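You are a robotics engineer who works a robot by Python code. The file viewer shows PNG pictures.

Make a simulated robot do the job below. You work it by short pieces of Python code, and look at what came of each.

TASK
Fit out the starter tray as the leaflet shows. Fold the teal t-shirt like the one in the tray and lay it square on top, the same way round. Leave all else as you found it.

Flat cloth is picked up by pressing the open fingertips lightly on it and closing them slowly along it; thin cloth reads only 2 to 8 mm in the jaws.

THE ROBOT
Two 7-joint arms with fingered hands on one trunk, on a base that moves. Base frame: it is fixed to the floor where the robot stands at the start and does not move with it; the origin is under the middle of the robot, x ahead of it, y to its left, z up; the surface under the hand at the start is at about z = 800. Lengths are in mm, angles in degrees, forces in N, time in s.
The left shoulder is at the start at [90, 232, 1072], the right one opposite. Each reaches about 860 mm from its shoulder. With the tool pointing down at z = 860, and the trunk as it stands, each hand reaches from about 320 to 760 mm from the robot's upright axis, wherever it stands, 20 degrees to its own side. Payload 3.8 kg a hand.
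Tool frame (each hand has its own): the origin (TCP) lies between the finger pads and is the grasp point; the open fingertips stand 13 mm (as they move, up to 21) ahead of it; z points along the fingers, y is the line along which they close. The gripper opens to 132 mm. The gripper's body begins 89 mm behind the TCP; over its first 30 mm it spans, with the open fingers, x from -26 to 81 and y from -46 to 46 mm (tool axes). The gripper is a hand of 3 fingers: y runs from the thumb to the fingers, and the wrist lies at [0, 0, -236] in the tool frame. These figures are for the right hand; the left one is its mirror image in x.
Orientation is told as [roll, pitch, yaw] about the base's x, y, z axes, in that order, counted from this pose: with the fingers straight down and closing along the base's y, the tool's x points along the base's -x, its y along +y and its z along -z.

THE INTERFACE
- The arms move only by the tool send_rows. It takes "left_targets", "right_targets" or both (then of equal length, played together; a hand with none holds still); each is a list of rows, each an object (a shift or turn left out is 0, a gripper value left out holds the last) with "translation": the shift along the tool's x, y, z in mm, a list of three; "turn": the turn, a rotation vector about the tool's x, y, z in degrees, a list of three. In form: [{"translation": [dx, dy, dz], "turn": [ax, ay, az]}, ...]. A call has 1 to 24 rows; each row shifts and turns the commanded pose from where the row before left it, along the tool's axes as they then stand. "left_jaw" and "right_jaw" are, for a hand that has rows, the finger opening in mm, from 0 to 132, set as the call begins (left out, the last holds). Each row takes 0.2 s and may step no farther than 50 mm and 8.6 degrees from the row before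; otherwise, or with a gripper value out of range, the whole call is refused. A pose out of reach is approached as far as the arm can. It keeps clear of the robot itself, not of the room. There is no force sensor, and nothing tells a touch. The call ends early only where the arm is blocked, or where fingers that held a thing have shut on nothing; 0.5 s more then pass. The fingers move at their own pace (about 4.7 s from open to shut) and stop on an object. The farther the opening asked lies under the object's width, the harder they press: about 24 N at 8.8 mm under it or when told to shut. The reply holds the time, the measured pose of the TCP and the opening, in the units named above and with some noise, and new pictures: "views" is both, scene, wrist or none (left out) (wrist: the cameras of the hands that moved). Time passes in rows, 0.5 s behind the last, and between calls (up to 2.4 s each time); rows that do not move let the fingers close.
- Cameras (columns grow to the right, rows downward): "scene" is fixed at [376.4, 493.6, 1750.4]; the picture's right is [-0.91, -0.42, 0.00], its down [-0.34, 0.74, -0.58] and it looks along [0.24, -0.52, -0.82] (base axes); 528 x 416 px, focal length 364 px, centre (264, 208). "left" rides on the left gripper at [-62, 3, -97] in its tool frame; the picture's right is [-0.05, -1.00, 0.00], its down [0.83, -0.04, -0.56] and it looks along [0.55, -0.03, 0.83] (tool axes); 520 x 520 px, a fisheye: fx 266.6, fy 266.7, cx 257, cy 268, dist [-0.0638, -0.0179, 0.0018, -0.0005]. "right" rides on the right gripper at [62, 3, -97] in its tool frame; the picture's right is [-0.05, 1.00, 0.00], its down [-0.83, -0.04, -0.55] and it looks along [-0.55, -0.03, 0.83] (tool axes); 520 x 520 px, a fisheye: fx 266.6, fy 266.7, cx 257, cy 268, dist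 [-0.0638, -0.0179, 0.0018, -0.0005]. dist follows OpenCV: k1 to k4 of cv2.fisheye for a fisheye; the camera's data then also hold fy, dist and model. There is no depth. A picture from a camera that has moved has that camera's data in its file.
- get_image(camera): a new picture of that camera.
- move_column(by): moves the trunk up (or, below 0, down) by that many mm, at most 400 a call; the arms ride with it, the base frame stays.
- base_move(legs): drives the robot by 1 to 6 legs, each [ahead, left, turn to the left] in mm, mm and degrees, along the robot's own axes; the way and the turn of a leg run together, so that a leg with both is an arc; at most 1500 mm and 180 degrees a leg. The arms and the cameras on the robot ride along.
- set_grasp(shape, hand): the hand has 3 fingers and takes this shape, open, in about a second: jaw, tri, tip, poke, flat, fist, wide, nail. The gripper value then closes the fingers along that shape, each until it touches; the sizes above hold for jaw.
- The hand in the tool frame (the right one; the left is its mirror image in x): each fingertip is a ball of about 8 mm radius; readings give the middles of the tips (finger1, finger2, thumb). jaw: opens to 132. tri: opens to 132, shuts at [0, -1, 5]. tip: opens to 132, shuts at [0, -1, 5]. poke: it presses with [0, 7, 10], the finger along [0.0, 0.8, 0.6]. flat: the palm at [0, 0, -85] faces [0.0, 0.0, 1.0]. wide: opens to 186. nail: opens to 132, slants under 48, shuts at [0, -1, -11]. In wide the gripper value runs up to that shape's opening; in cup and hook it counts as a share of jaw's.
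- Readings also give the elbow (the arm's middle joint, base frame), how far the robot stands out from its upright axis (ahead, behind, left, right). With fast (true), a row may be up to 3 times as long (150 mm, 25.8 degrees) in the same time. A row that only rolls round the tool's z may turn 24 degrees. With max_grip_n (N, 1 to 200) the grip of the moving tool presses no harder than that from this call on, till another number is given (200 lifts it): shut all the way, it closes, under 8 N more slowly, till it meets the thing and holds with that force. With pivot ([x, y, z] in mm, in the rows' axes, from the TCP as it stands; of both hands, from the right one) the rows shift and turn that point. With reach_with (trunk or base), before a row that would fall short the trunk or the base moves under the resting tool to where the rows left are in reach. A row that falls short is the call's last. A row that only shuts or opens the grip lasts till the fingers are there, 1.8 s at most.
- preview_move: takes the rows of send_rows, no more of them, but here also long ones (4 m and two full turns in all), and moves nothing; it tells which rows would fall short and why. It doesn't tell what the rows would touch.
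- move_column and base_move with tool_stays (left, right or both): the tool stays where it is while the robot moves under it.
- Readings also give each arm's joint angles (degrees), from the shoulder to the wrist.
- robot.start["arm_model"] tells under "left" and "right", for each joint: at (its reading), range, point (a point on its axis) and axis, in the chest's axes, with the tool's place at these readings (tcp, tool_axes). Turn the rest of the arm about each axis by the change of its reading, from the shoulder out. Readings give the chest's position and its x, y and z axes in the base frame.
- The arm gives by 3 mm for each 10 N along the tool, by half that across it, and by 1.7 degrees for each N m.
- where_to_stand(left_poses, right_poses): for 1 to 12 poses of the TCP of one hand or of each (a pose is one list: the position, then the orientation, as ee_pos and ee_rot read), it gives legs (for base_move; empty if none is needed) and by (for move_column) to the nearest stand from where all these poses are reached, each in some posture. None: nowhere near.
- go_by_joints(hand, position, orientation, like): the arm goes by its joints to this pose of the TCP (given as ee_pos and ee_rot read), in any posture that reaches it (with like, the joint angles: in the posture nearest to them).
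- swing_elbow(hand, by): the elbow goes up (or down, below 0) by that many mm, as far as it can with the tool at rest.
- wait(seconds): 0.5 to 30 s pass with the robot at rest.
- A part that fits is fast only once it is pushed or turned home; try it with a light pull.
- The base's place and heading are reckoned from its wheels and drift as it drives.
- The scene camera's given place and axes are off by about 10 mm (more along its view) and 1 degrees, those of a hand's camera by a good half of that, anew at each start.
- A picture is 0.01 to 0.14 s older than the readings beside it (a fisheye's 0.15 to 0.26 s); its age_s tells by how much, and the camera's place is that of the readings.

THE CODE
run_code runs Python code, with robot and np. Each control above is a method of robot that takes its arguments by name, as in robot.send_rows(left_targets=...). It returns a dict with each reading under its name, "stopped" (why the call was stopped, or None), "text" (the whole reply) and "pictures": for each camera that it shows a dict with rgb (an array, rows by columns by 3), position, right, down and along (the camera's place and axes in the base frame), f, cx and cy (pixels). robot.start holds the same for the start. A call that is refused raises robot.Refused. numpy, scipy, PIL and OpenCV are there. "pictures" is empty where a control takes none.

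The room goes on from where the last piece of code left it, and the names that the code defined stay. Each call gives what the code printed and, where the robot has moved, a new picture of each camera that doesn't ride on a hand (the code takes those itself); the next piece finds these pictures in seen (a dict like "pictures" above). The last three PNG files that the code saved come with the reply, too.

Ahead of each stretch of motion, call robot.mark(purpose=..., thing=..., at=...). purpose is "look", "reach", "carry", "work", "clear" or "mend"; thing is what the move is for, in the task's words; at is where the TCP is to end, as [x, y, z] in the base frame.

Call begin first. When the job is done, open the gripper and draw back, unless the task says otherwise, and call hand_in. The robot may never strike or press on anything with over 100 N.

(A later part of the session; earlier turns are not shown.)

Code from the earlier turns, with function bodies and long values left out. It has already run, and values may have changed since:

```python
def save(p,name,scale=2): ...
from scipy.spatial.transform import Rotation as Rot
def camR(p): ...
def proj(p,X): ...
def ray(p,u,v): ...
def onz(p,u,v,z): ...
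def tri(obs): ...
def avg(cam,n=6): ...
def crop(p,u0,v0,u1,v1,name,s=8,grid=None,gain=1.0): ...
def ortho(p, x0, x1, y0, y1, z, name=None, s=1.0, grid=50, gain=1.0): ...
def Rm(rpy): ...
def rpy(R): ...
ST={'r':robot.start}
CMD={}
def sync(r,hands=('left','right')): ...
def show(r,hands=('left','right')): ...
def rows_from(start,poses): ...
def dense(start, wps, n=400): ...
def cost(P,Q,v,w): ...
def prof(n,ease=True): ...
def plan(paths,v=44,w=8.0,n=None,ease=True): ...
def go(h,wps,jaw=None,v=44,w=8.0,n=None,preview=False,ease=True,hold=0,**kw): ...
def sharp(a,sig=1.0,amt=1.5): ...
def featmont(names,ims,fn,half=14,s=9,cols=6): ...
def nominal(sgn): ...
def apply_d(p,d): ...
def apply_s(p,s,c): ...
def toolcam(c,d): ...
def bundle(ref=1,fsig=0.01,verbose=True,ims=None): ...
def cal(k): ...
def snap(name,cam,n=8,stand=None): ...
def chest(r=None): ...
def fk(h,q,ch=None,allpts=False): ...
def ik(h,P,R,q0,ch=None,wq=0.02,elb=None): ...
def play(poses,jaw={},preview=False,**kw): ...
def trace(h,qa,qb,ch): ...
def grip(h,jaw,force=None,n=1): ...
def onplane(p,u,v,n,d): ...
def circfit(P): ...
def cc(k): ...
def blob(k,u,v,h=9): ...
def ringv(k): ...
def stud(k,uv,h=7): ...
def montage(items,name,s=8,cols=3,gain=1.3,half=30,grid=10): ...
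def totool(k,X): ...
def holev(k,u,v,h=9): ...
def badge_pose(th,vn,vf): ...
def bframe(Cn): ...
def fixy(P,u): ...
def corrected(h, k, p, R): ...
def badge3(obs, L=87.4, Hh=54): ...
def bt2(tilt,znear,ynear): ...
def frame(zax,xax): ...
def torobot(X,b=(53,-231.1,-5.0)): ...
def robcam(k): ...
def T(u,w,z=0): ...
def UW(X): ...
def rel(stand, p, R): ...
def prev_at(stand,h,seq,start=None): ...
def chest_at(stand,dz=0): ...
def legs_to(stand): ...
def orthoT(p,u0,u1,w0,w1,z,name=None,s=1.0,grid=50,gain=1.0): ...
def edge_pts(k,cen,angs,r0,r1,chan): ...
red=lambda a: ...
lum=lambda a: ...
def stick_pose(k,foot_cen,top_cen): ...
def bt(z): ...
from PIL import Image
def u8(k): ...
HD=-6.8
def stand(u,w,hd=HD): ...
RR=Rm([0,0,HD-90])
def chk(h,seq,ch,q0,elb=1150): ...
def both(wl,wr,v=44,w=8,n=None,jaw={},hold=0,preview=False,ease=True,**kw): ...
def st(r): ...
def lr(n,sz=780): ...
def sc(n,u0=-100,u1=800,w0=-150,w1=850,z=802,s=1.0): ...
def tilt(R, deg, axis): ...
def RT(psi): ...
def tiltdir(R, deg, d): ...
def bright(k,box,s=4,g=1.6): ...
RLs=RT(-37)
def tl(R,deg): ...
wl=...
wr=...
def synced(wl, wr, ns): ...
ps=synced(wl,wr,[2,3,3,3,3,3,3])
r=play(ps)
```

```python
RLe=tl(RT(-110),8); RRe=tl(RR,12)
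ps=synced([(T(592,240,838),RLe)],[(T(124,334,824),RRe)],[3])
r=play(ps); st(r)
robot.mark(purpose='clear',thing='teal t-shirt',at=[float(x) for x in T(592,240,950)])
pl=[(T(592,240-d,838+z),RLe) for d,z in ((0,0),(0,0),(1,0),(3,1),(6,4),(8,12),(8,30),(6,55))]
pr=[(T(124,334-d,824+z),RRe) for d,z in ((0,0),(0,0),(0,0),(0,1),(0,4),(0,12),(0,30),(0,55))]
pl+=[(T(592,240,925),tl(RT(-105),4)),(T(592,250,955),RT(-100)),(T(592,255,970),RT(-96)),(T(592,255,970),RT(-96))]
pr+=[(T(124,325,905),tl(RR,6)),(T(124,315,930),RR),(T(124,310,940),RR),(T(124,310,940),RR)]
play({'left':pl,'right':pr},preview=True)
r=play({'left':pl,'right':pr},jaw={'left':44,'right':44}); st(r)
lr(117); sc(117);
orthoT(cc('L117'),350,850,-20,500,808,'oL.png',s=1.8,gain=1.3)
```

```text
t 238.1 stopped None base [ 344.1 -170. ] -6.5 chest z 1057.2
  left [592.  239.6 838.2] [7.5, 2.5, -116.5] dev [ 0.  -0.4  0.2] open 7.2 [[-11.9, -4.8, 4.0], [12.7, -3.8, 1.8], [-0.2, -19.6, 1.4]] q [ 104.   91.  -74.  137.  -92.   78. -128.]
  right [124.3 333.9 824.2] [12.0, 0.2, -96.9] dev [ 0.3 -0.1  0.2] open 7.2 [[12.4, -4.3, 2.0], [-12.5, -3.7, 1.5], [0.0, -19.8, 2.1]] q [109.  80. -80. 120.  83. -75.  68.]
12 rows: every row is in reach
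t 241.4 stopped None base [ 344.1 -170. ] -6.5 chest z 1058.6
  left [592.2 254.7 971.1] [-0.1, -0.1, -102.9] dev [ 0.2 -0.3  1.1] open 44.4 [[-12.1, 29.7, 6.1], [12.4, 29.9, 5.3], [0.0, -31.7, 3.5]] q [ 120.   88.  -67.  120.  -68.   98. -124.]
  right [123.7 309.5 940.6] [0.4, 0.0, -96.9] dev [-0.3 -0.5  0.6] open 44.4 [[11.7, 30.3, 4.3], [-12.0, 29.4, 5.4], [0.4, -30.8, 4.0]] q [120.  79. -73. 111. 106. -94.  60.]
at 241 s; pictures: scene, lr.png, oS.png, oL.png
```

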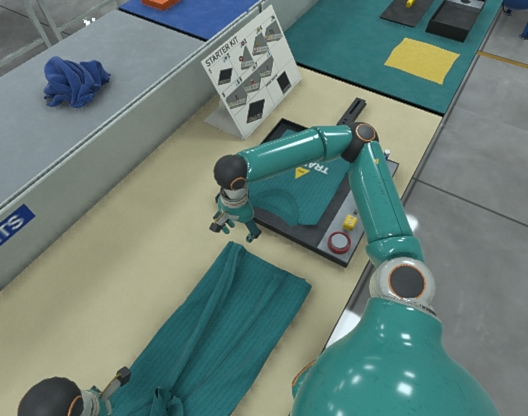

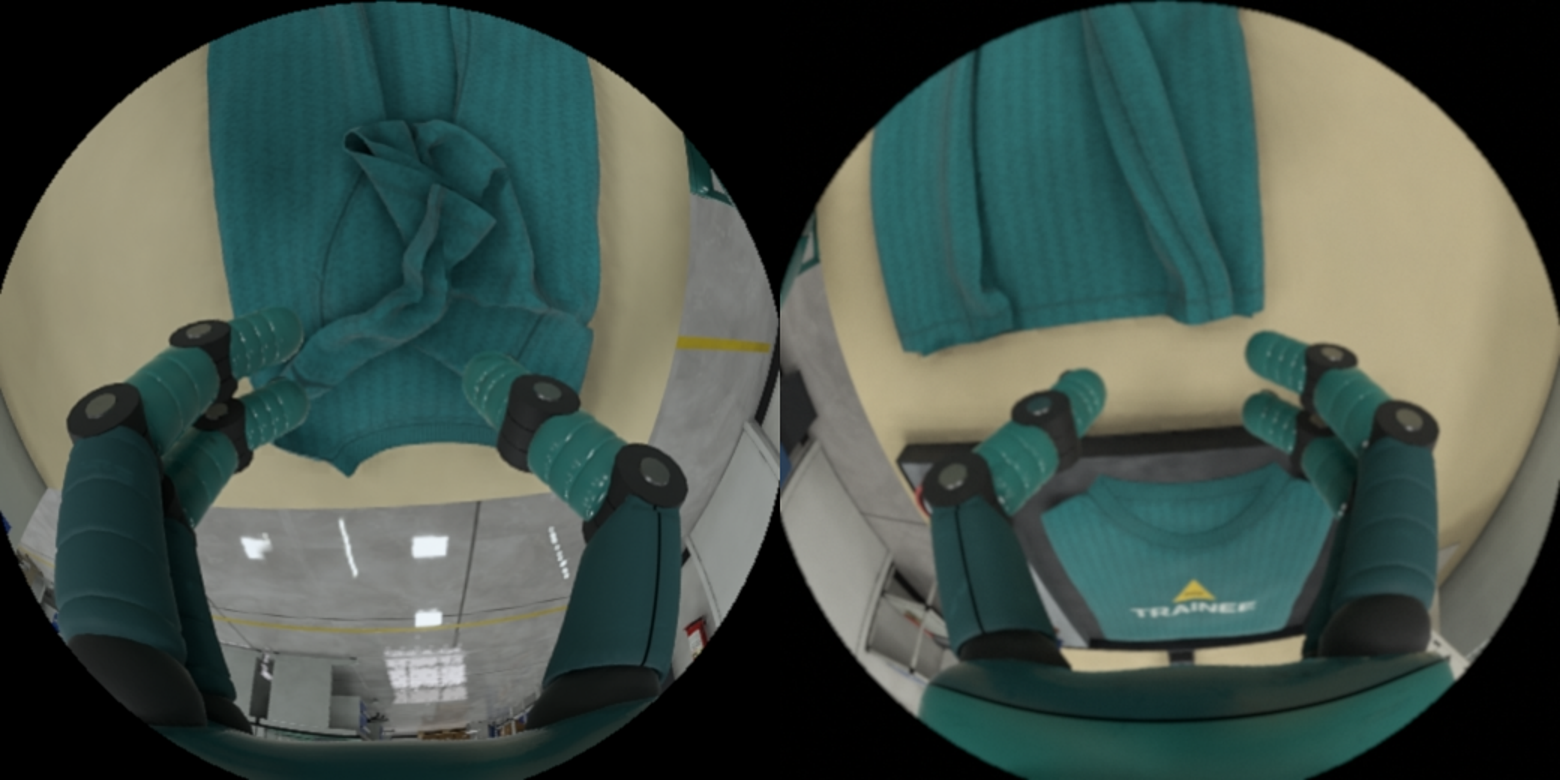

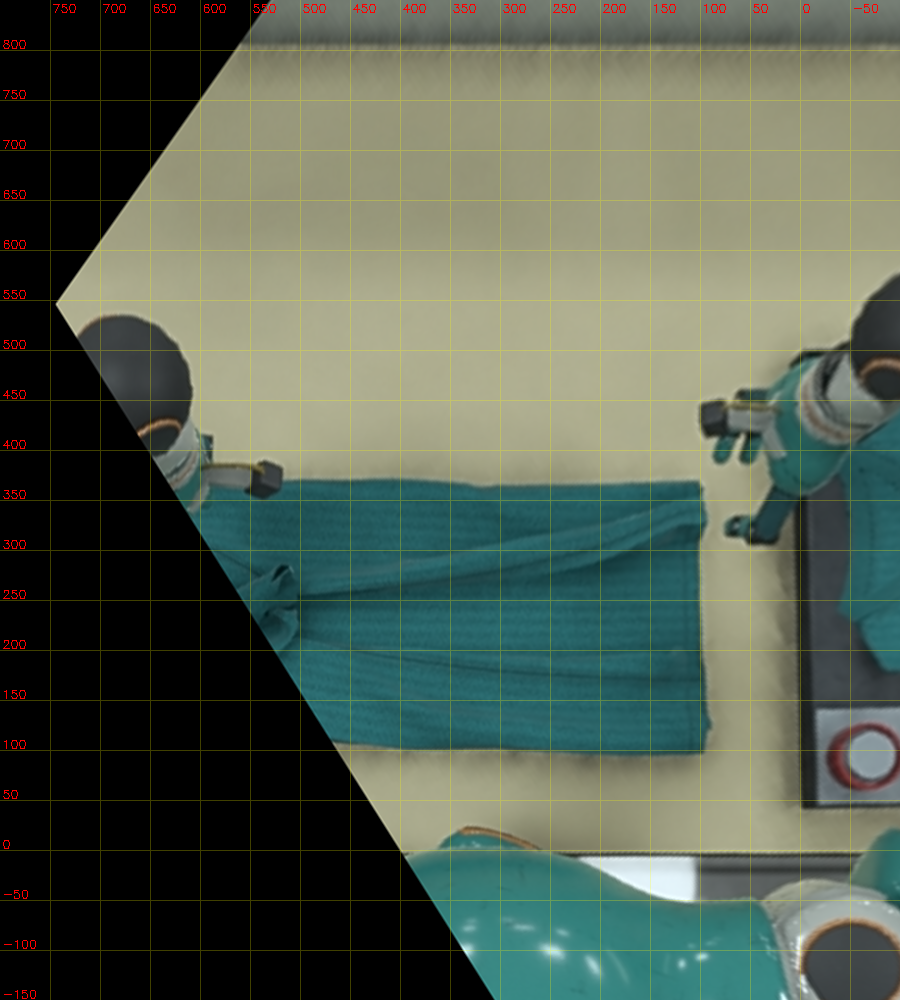

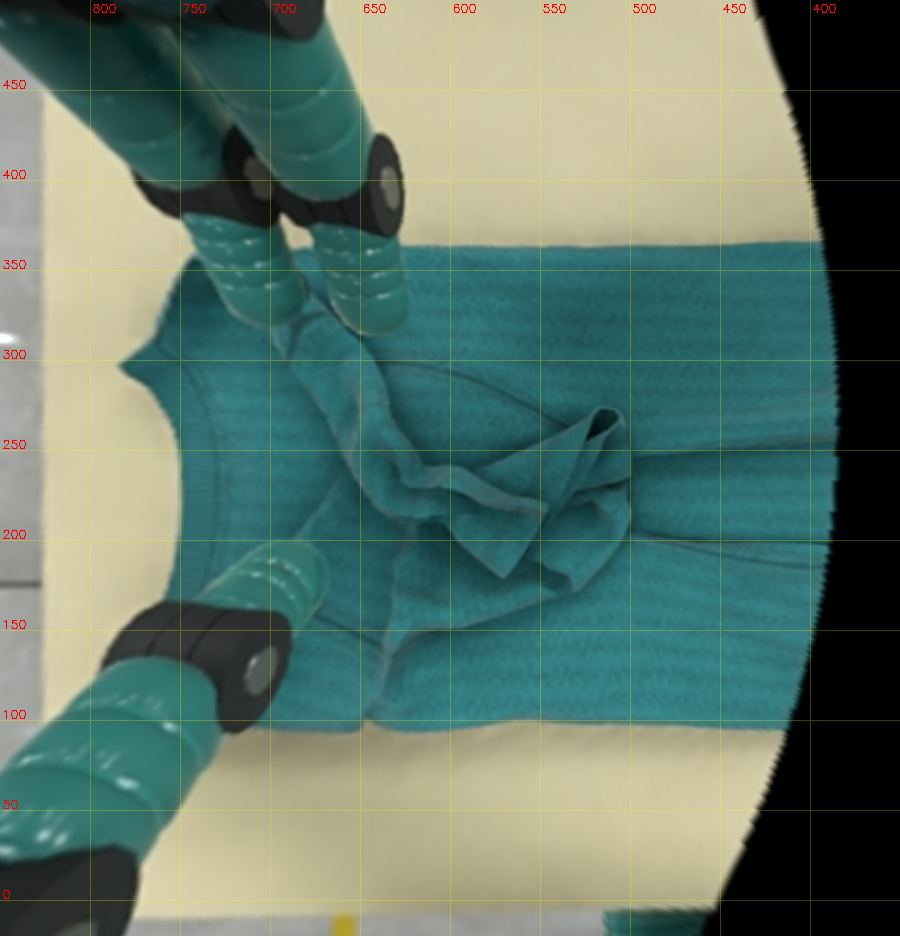

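```python
Q0={'left':np.array([118,70,-80,90,-78,90,0.]),'right':np.array([118,70,-80,90,98,-88,0.])}
def solve(h,u,w,z,psi,stnd,dz,R=None,elbz=None):
    ch=chest_at(stnd,dz); rel_psi=psi-(stnd[2]-HD)
    q0=Q0[h].copy(); q0[6]=np.clip(rel_psi-45 if h=='left' else -rel_psi-45,-170,170)
    o=ik(h,T(u,w,z),RT(psi) if R is None else R,q0,ch,wq=0.02,elb=(1150+dz*0.9 if elbz is None else elbz))
    return o[0],o[1]
def okq(q,e): return e<1.0 and 25<q[3]<138 and abs(q[5])<112 and abs(q[6])<166 and q[1]<112 and q[0]<160
def urange(h,w,zf,psi,wb,th,dz):
    s=stand(0,wb,HD+th); good=[]
    for u in range(-700,701,50):
        q,e=solve(h,u,w,zf,psi,s,dz)
        if okq(q,e): good.append(u)
    return good
def span(g): 
    if not g: return None
    segs=[[g[0],g[0]]]
    for x in g[1:]:
        if x-segs[-1][1]==50: segs[-1][1]=x
        else: segs.append([x,x])
    return segs
for th,wb in ((0,-200),(0,-250),(-20,-200),(-20,-250),(-40,-220),(-40,-270)):
    a=urange('left',344,815,0,wb,th,120); b=urange('right',111,815,0,wb,th,120)
    print('Y th',th,'wb',wb,'left far',span(a),'right near',span(b),'common',span([x for x in a if x in b]))
```

```text
Y th 0 wb -200 left far [[-100, 600]] right near [[-700, -600], [-500, -300], [-200, 250]] common [[-100, 250]]
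Y th 0 wb -250 left far [[-50, 500]] right near [[-700, 250]] common [[-50, 250]]
Y th -20 wb -200 left far [[-250, 650]] right near [[-700, 150]] common [[-250, 150]]
Y th -20 wb -250 left far [[-200, 600]] right near [[-700, 150]] common [[-200, 150]]
Y th -40 wb -220 left far [[-300, 150], [550, 600]] right near [[-600, 50]] common [[-300, 50]]
Y th -40 wb -270 left far [[-300, 200], [500, 550]] right near [[-550, 50]] common [[-300, 50]]
at 241 s; pictures: none, as the robot has not moved
```

```python
def rep(tag,seq,s,dz=120):
    print(tag,'stand',np.round(UW([s[0],s[1],0])),round(s[2]-HD))
    for L,R_ in seq:
        o=''
        for h,p in (('left',L),('right',R_)):
            q,e=solve(h,*p[:4],s,dz,R=p[4] if len(p)>4 else None)
            o+=' %s %s %s e%.0f%s'%(h[0],tuple(int(x) for x in p[:4]),np.round(q).astype(int).tolist(),e,'' if okq(q,e) else ' !!')
        print(o)
for th,wb in ((-20,-220),(-30,-230)):
    rep('start',[((719,344,815,-35),(717,111,815,35)),((530,344,1000,-10),(530,111,1000,10))],stand(580 if th==-20 else 620,wb,HD+th))
    rep('end',[((330,344,1000,10),(330,111,1000,-10)),((140,344,830,35),(140,111,830,-35)),((120,340,818,-135),(120,120,818,-225)),((120,340,1120,-135),(120,120,1120,-225))],stand(370 if th==-20 else 410,wb,HD+th))
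for th,ub,wb in ((0,-180,-190),(15,-240,-190),(25,-280,-200)):
    rep('lay',[((-390,205,1125,45),(-390,430,1125,-45)),((-250,205,980,45),(-250,430,980,-45)),((-90,205,835,45),(-90,430,835,-45))],stand(ub,wb,HD+th))
```

```text
start stand [ 580. -220.] -20
 l (719, 344, 815, -35) [116, 72, -127, 100, -78, 46, -63] e0 r (717, 111, 815, 35) [142, -17, -116, 73, 132, -45, -49] e0
 l (530, 344, 1000, -10) [116, 56, -86, 88, -76, 85, -25] e0 r (530, 111, 1000, 10) [121, 30, -77, 111, 102, -85, -14] e0
end stand [ 370. -220.] -20
 l (330, 344, 1000, 10) [115, 58, -86, 89, -76, 85, -5] e0 r (330, 111, 1000, -10) [121, 29, -77, 110, 102, -85, 7] e0
 l (140, 344, 830, 35) [120, 5, -145, 35, -19, 61, -3] e1 r (140, 111, 830, -35) [119, 49, -117, 119, 87, -51, 17] e0
 l (120, 340, 818, -135) [112, 2, -129, 21, -38, 69, -171] e2 !! r (120, 120, 818, -225) [137, 33, -146, 109, 130, -25, 171] e29 !!
 l (120, 340, 1120, -135) [130, 8, -71, 13, -86, 104, -171] e7 !! r (120, 120, 1120, -225) [168, 58, -130, 112, 139, -67, 171] e1 !!
start stand [ 620. -230.] -30
 l (719, 344, 815, -35) [114, 82, -127, 105, -83, 47, -56] e0 r (717, 111, 815, 35) [144, -20, -116, 71, 135, -45, -59] e0
 l (530, 344, 1000, -10) [114, 65, -86, 91, -76, 85, -21] e0 r (530, 111, 1000, 10) [122, 26, -78, 104, 102, -85, -26] e0
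end stand [ 410. -230.] -30
 l (330, 344, 1000, 10) [113, 67, -86, 93, -77, 85, -1] e0 r (330, 111, 1000, -10) [123, 25, -78, 103, 102, -85, -5] e0
 l (140, 344, 830, 35) [119, 14, -146, 40, -21, 59, 0] e0 r (140, 111, 830, -35) [121, 41, -116, 107, 96, -50, 0] e0
 l (120, 340, 818, -135) [114, 9, -146, 28, -20, 64, -171] e1 !! r (120, 120, 818, -225) [65, 32, -44, 103, 55, -108, 171] e1 !!
 l (120, 340, 1120, -135) [129, 15, -81, 11, -78, 104, -170] e3 !! r (120, 120, 1120, -225) [145, 56, -101, 100, 125, -82, 171] e1 !!
lay stand [-180. -190.] 0
 l (-390, 205, 1125, 45) [129, 1, -54, 55, -89, 109, 39] e0 r (-390, 430, 1125, -45) [116, 49, -63, 54, 91, -110, -13] e0
 l (-250, 205, 980, 45) [122, 30, -84, 99, -78, 81, 49] e0 r (-250, 430, 980, -45) [121, 34, -100, 56, 114, -80, -2] e0
 l (-90, 205, 835, 45) [120, 47, -115, 117, -91, 52, 47] e0 r (-90, 430, 835, -45) [108, -3, -93, 11, 105, -76, -9] e20 !!
lay stand [-240. -190.] 15
 l (-390, 205, 1125, 45) [131, -5, -51, 54, -89, 109, 30] e0 r (-390, 430, 1125, -45) [111, 69, -63, 75, 98, -109, 4] e0
 l (-250, 205, 980, 45) [123, 23, -83, 94, -77, 81, 36] e0 r (-250, 430, 980, -45) [117, 52, -94, 74, 108, -81, 13] e0
 l (-90, 205, 835, 45) [122, 38, -115, 107, -84, 51, 28] e0 r (-90, 430, 835, -45) [115, 7, -143, 25, 157, -67, -4] e1 !!
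lay stand [-280. -200.] 25
 l (-390, 205, 1125, 45) [134, -10, -49, 49, -91, 109, 20] e0 r (-390, 430, 1125, -45) [107, 80, -62, 82, 101, -109, 10] e0
 l (-250, 205, 980, 45) [125, 18, -84, 87, -76, 81, 24] e0 r (-250, 430, 980, -45) [115, 62, -94, 79, 106, -81, 19] e0
 l (-90, 205, 835, 45) [123, 30, -116, 96, -75, 51, 12] e0 r (-90, 430, 835, -45) [117, 17, -146, 35, 159, -62, 0] e1
at 241 s; pictures: none, as the robot has not moved
```

```python
for th,wb,u0,u1 in ((-25,-225,600,390),(-25,-235,600,410)):
    rep('start',[((719,344,815,-35),(717,111,815,35)),((520,344,1000,-10),(520,111,1000,10))],stand(u0,wb,HD+th),0)
    rep('end',[((320,344,1000,10),(320,111,1000,-10)),((140,344,830,35),(140,111,830,-35)),((120,340,818,-120),(125,120,818,-195)),((150,340,1000,-120),(150,120,1000,-195))],stand(u1,wb,HD+th),0)
Image.fromarray(np.hstack([bright('L8',(0,130,200,400),4,1.3),bright('L104',(0,130,200,400),4,1.3)])).save('l.png')
```

```text
start stand [ 600. -225.] -25
 l (719, 344, 815, -35) [123, 94, -105, 113, -81, 71, -59] e0 r (717, 111, 815, 35) [143, -4, -91, 82, 110, -69, -40] e0
 l (520, 344, 1000, -10) [124, 62, -67, 86, -77, 105, -20] e0 r (520, 111, 1000, 10) [130, 29, -58, 105, 108, -105, -16] e0
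end stand [ 390. -225.] -25
 l (320, 344, 1000, 10) [124, 63, -67, 88, -76, 105, 0] e0 r (320, 111, 1000, -10) [130, 28, -58, 104, 108, -105, 4] e0
 l (140, 344, 830, 35) [133, 29, -113, 56, -56, 72, 16] e0 r (140, 111, 830, -35) [127, 59, -94, 122, 98, -73, 8] e0
 l (120, 340, 818, -120) [134, 22, -121, 50, -47, 70, -142] e0 r (125, 120, 818, -195) [127, 59, -97, 120, 97, -71, 165] e0
 l (150, 340, 1000, -120) [131, 31, -69, 49, -85, 106, -136] e0 r (150, 120, 1000, -195) [125, 55, -60, 111, 111, -104, 168] e0 !!
start stand [ 600. -235.] -25
 l (719, 344, 815, -35) [123, 93, -105, 111, -80, 71, -60] e0 r (717, 111, 815, 35) [143, -4, -92, 79, 112, -69, -42] e0
 l (520, 344, 1000, -10) [124, 61, -68, 84, -77, 105, -22] e0 r (520, 111, 1000, 10) [130, 29, -58, 103, 108, -105, -18] e0
end stand [ 410. -235.] -25
 l (320, 344, 1000, 10) [125, 59, -68, 82, -78, 105, -2] e0 r (320, 111, 1000, -10) [130, 31, -58, 104, 108, -105, 1] e0
 l (140, 344, 830, 35) [134, 21, -122, 45, -44, 72, 9] e0 r (140, 111, 830, -35) [127, 60, -95, 120, 98, -73, 4] e0
 l (120, 340, 818, -120) [134, 14, -132, 36, -33, 73, -151] e0 r (125, 120, 818, -195) [127, 61, -98, 117, 98, -71, 161] e0
 l (150, 340, 1000, -120) [133, 24, -69, 35, -87, 106, -143] e0 r (150, 120, 1000, -195) [124, 57, -61, 109, 110, -105, 164] e0
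at 241 s; pictures: l.png
```

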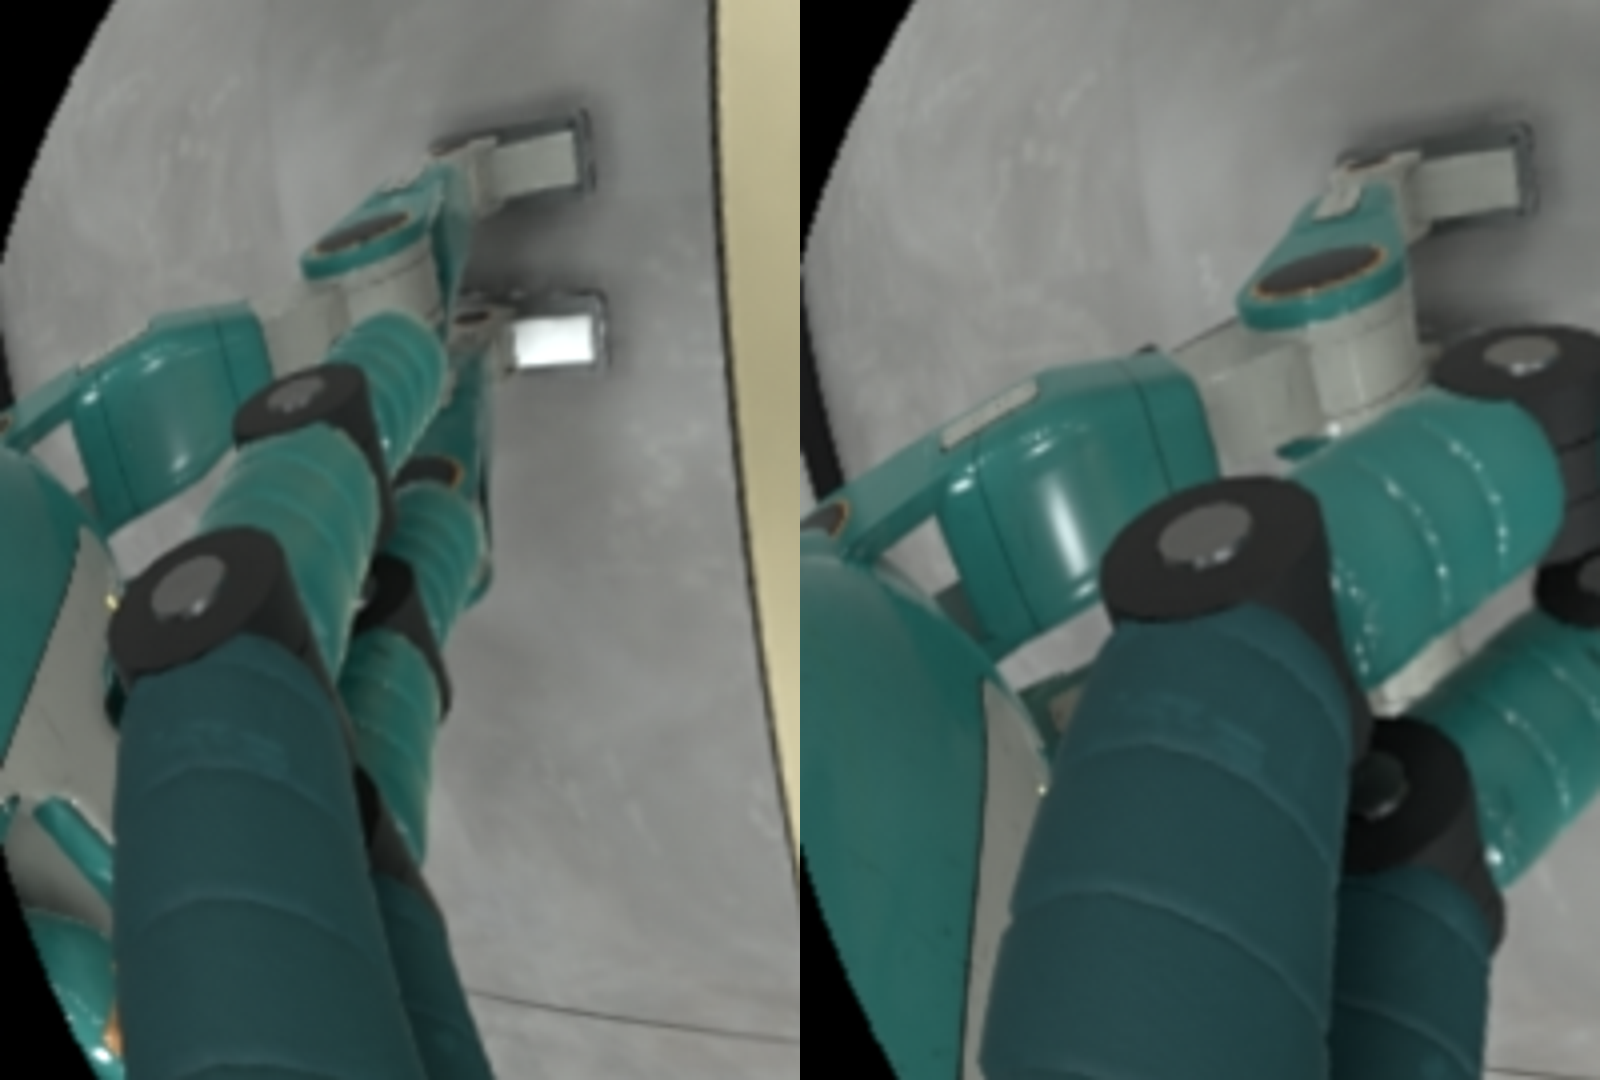

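```python
def arc_leg(s):
    a,l,t=legs_to(s); th=np.radians(t)
    if abs(th)<1e-3: return [a,l,t]
    V=np.array([[np.sin(th)/th,-(1-np.cos(th))/th],[(1-np.cos(th))/th,np.sin(th)/th]])
    x=np.linalg.solve(V,[a,l]); return [float(x[0]),float(x[1]),float(t)]
S4=stand(650,-235,HD-25)
rep('start',[((719,344,815,-35),(717,111,815,35)),((542,344,1022,-10),(542,111,1022,10))],S4,0)
lg=arc_leg(S4); print(legs_to(S4),lg)
robot.mark(purpose='reach',thing='teal t-shirt',at=[float(x) for x in T(719,344,816)])
r=robot.base_move(legs=[lg]); ST['r']=r; sync(r); st(r)
lr(118)
orthoT(cc('L118'),450,850,30,430,808,'oL.png',s=2.4,gain=1.4)
orthoT(cc('R118'),30,530,30,430,806,'oR.png',s=2,gain=1.4)
```

```text
start stand [ 650. -235.] -25
 l (719, 344, 815, -35) [124, 85, -105, 108, -79, 70, -55] e0 r (717, 111, 815, 35) [140, 4, -92, 90, 107, -69, -40] e0
 l (542, 344, 1022, -10) [125, 55, -64, 77, -80, 110, -22] e0 r (542, 111, 1022, 10) [129, 32, -54, 103, 109, -109, -20] e0
[-128.88877498854546, 284.93921088538787, -25.3] [-189.69774378124094, 251.83764818876932, -25.3]
t 244.6 stopped None base [ 629.  -297.3] -32.3 chest z 1058.4
  left [671.6 190.6 970.7] [-0.1, -0.1, -128.4] dev [0. 0. 0.] open 44.4 [[-12.1, 29.7, 6.1], [12.4, 29.9, 5.3], [0.0, -31.7, 3.5]] q [ 120.   88.  -67.  120.  -68.   98. -124.]
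  right [225.5  39.9 940. ] [0.1, 0.2, -122.3] dev [0. 0. 0.] open 44.4 [[11.7, 30.3, 4.3], [-12.0, 29.4, 5.4], [0.4, -30.8, 4.0]] q [120.  79. -73. 111. 106. -94.  60.]
at 245 s; pictures: scene, lr.png, oL.png, oR.png
```

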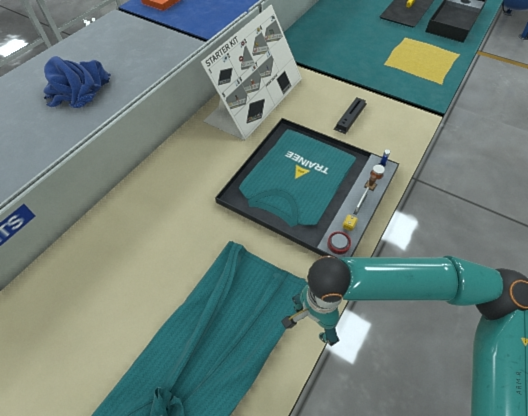

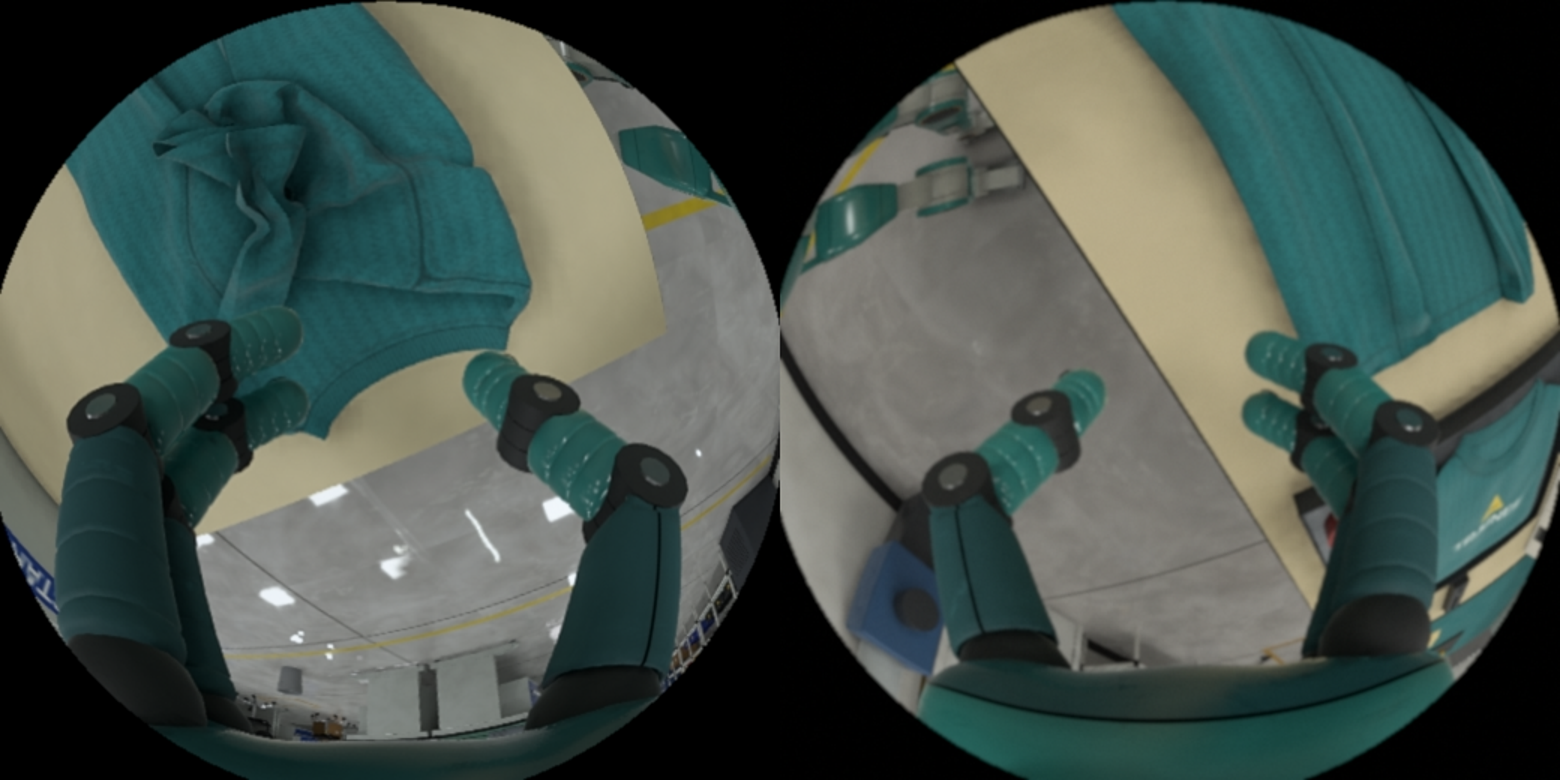

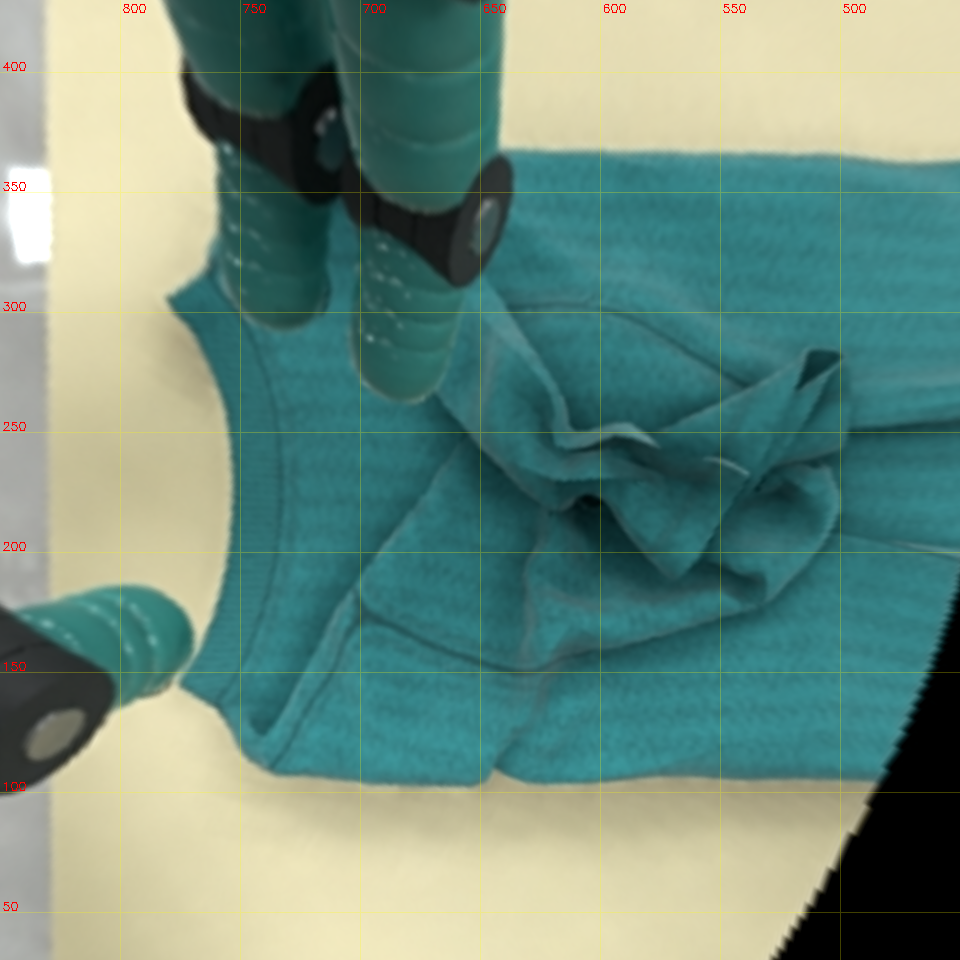

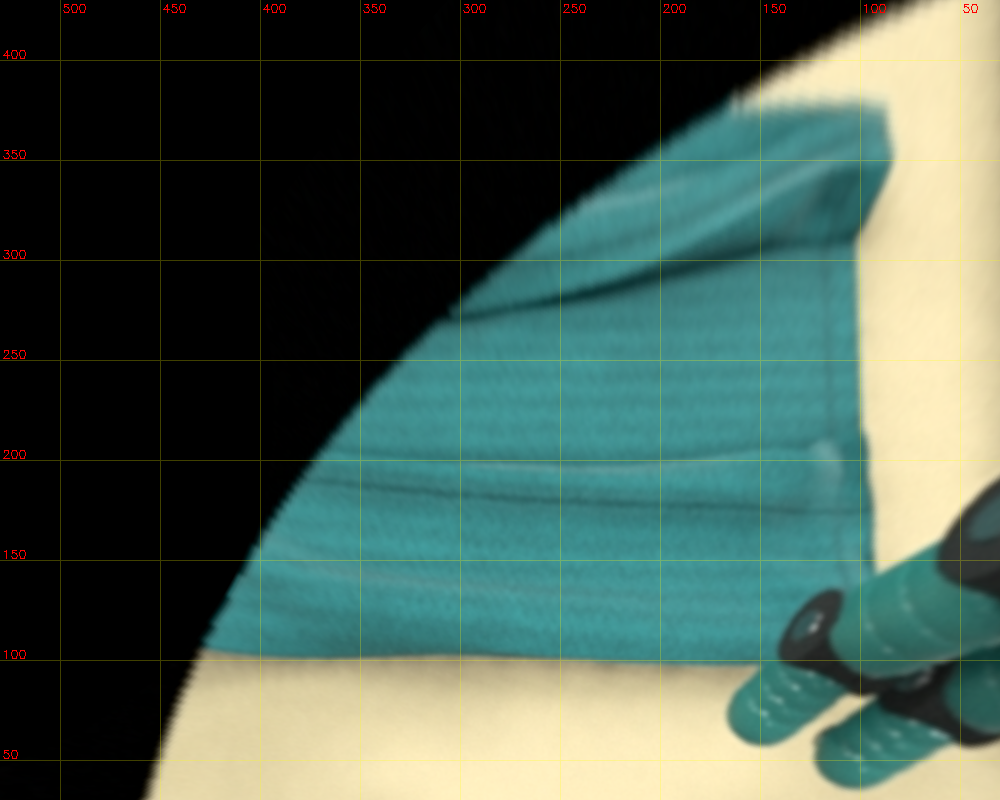

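```python
wl=[(T(700,290,950),RT(-70)),(T(718,345,900),RT(-35))]
wr=[(T(450,70,945),RT(-35)),(T(650,110,925),RT(20)),(T(716,124,900),RT(35))]
both(wl,wr,v=46,w=8.3,preview=True)
r=both(wl,wr,v=46,w=8.3,jaw={'left':52,'right':52},hold=1)
lr(119)
orthoT(cc('L119'),600,830,240,440,808,'oL.png',s=4,gain=1.5)
orthoT(cc('R119'),600,830,40,240,808,'oR.png',s=4,gain=1.5)
```

```text
20 rows: every row is in reach
t 249.1 stopped None base [ 629.1 -297.3] -32.3 chest z 1061.3
  left [717.7 345.6 899.2] [-0.1, 0.1, -42.0] dev [-0.3  0.6 -0.8] open 51.9 [[-11.4, 33.7, 5.5], [11.8, 34.1, 5.0], [-0.5, -35.0, 3.8]] q [112.  85. -77.  92. -79.  90. -67.]
  right [715.7 123.9 900.1] [-0.2, 0.2, 27.9] dev [-0.3 -0.1  0.1] open 51.6 [[11.6, 34.5, 5.0], [-11.4, 33.8, 5.4], [-0.4, -35.3, 4.1]] q [133.  -3. -70.  65.  96. -94. -54.]
at 249 s; pictures: scene, lr.png, oL.png, oR.png
```

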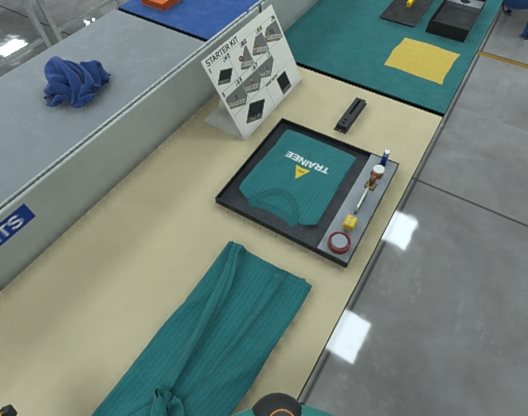

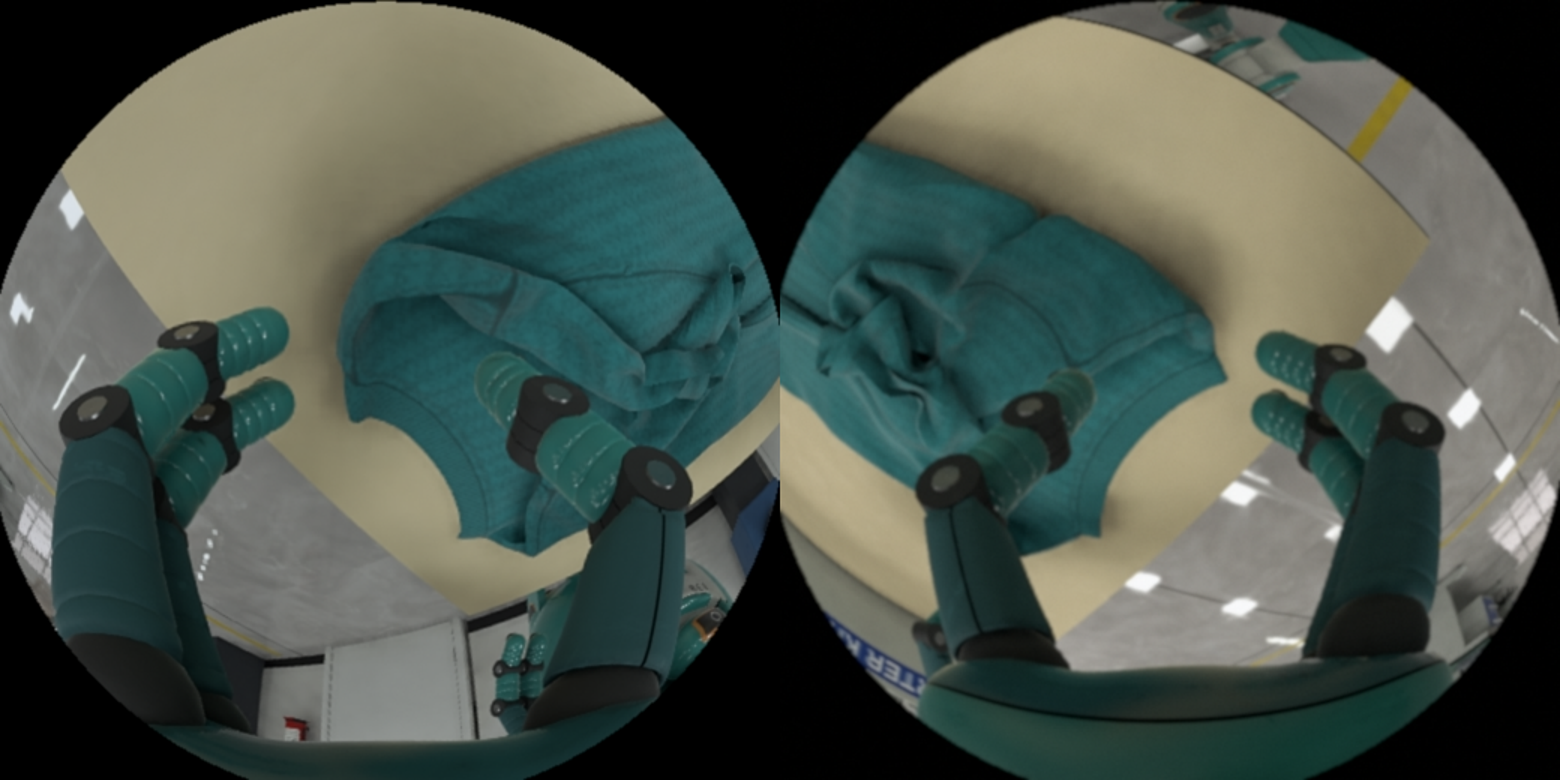

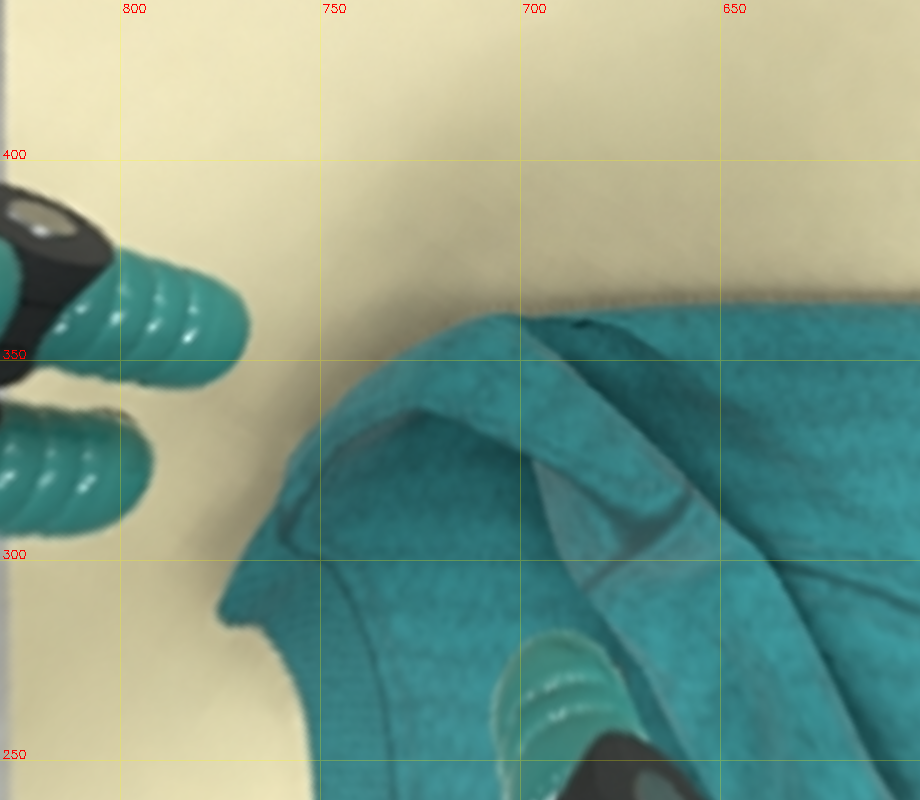

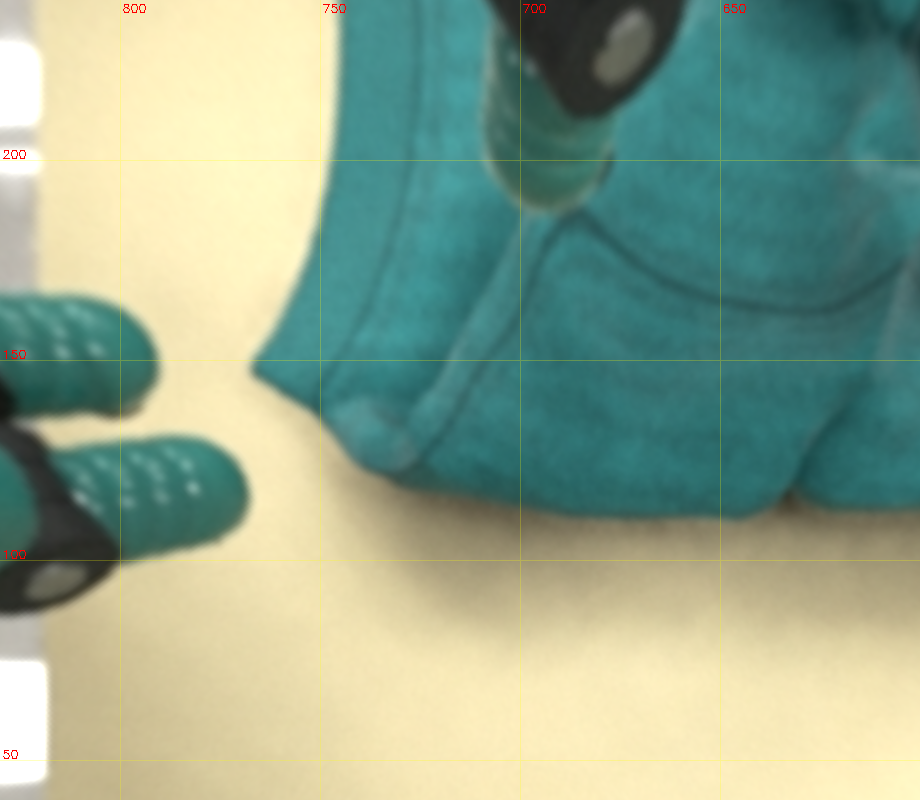

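```python
RLg=tiltdir(RT(-45),4,(-1,-1)); RRg=tiltdir(RT(45),4,(-1,1))
print(RLg[:,1],RRg[:,1])
gl=(709.5,341.5); gr=(716.5,129.5)
ps=plan({'left':[(T(gl[0]+3,gl[1]+3,835),RLg)],'right':[(T(gr[0]+3,gr[1]-3,835),RRg)]},v=26,w=6)
ps['left']=list(ps['left'])+[(T(gl[0]+d,gl[1]+d,z),RLg) for d,z in ((2,825),(1,818),(0,814),(0,813),(0,813))]
ps['right']=list(ps['right'])+[(T(gr[0]+d,gr[1]-d,z),RRg) for d,z in ((2,825),(1,818),(0,814),(0,813),(0,813))]
play(ps,preview=True)
r=play(ps,jaw={'left':48,'right':48}); st(r)
lr(120)
```

```text
[ 0.78394259  0.61690198 -0.06975647] [-0.61690198  0.78394259 -0.06975647]
8 rows: every row is in reach
t 251.2 stopped None base [ 629.1 -297.3] -32.3 chest z 1060.1
  left [709.2 341.9 815.6] [-3.8, 0.0, -52.0] dev [-0.3  0.4  2.6] open 48.3 [[-11.5, 31.4, 5.1], [12.7, 31.7, 5.0], [-0.3, -32.9, 3.7]] q [102.  82. -78.  91. -80.  80. -78.]
  right [716.5 128.8 815.7] [-3.6, -0.2, 38.1] dev [-0.  -0.7  2.7] open 48.3 [[11.9, 32.3, 4.5], [-11.5, 32.2, 5.6], [0.0, -33.1, 3.7]] q [127.  -6. -78.  66.  90. -87. -62.]
at 251 s; pictures: scene, lr.png
```

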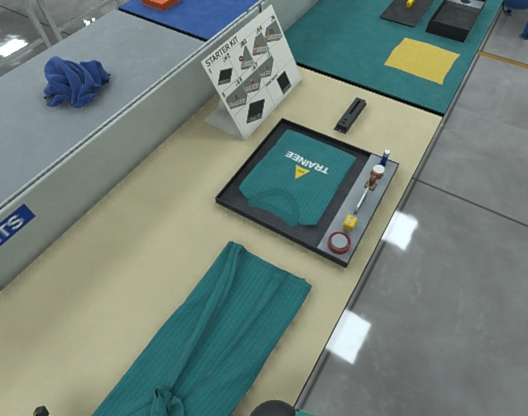

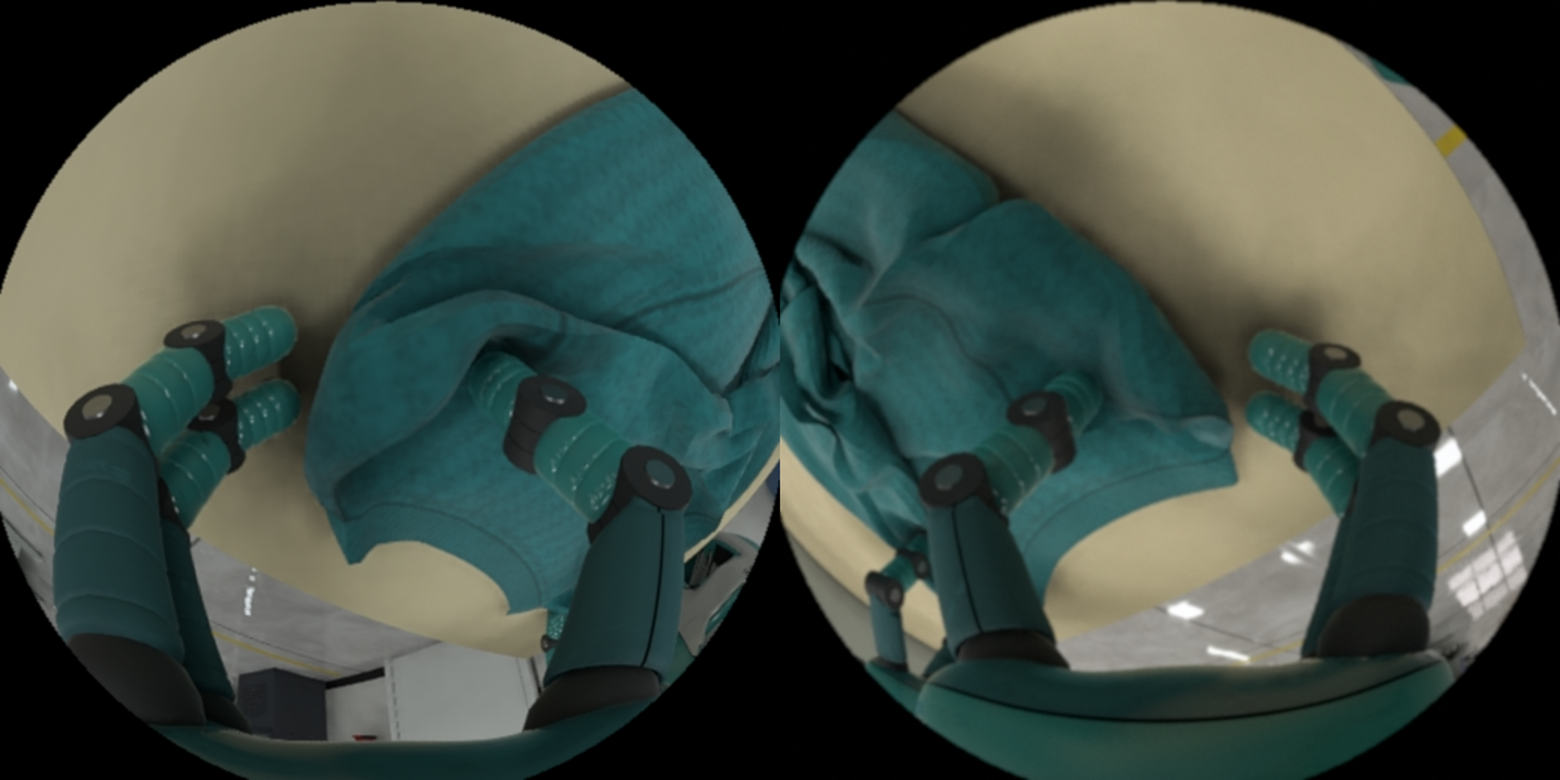

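```python
robot.mark(purpose='work',thing='teal t-shirt',at=[float(x) for x in T(137,341,830)])
zs=[813,812.7,812.4,812.1,811.8,811.5,811.5,811.5,811.5,811.5]
r=play({'left':[(T(*gl,z),RLg) for z in zs],'right':[(T(*gr,z),RRg) for z in zs]},jaw={'left':0,'right':0}); st(r)
lr(121)
```

```text
t 256.0 stopped None base [ 629.1 -297.3] -32.3 chest z 1060.1
  left [707.1 340.9 814.7] [-4.3, -0.1, -52.1] dev [-2.4 -0.6  3.2] open 5.4 [[-11.0, 5.7, 5.7], [11.5, 14.9, 1.9], [-0.6, -6.5, 2.7]] q [102.  82. -78.  91. -79.  80. -78.]
  right [715.2 130.2 814.9] [-4.2, -0.2, 38.0] dev [-1.3  0.7  3.4] open 4.5 [[12.0, 5.5, 6.6], [-12.0, 13.0, 1.4], [0.7, -7.1, 3.3]] q [127.  -6. -79.  65.  90. -87. -62.]
at 256 s; pictures: scene, lr.png
```

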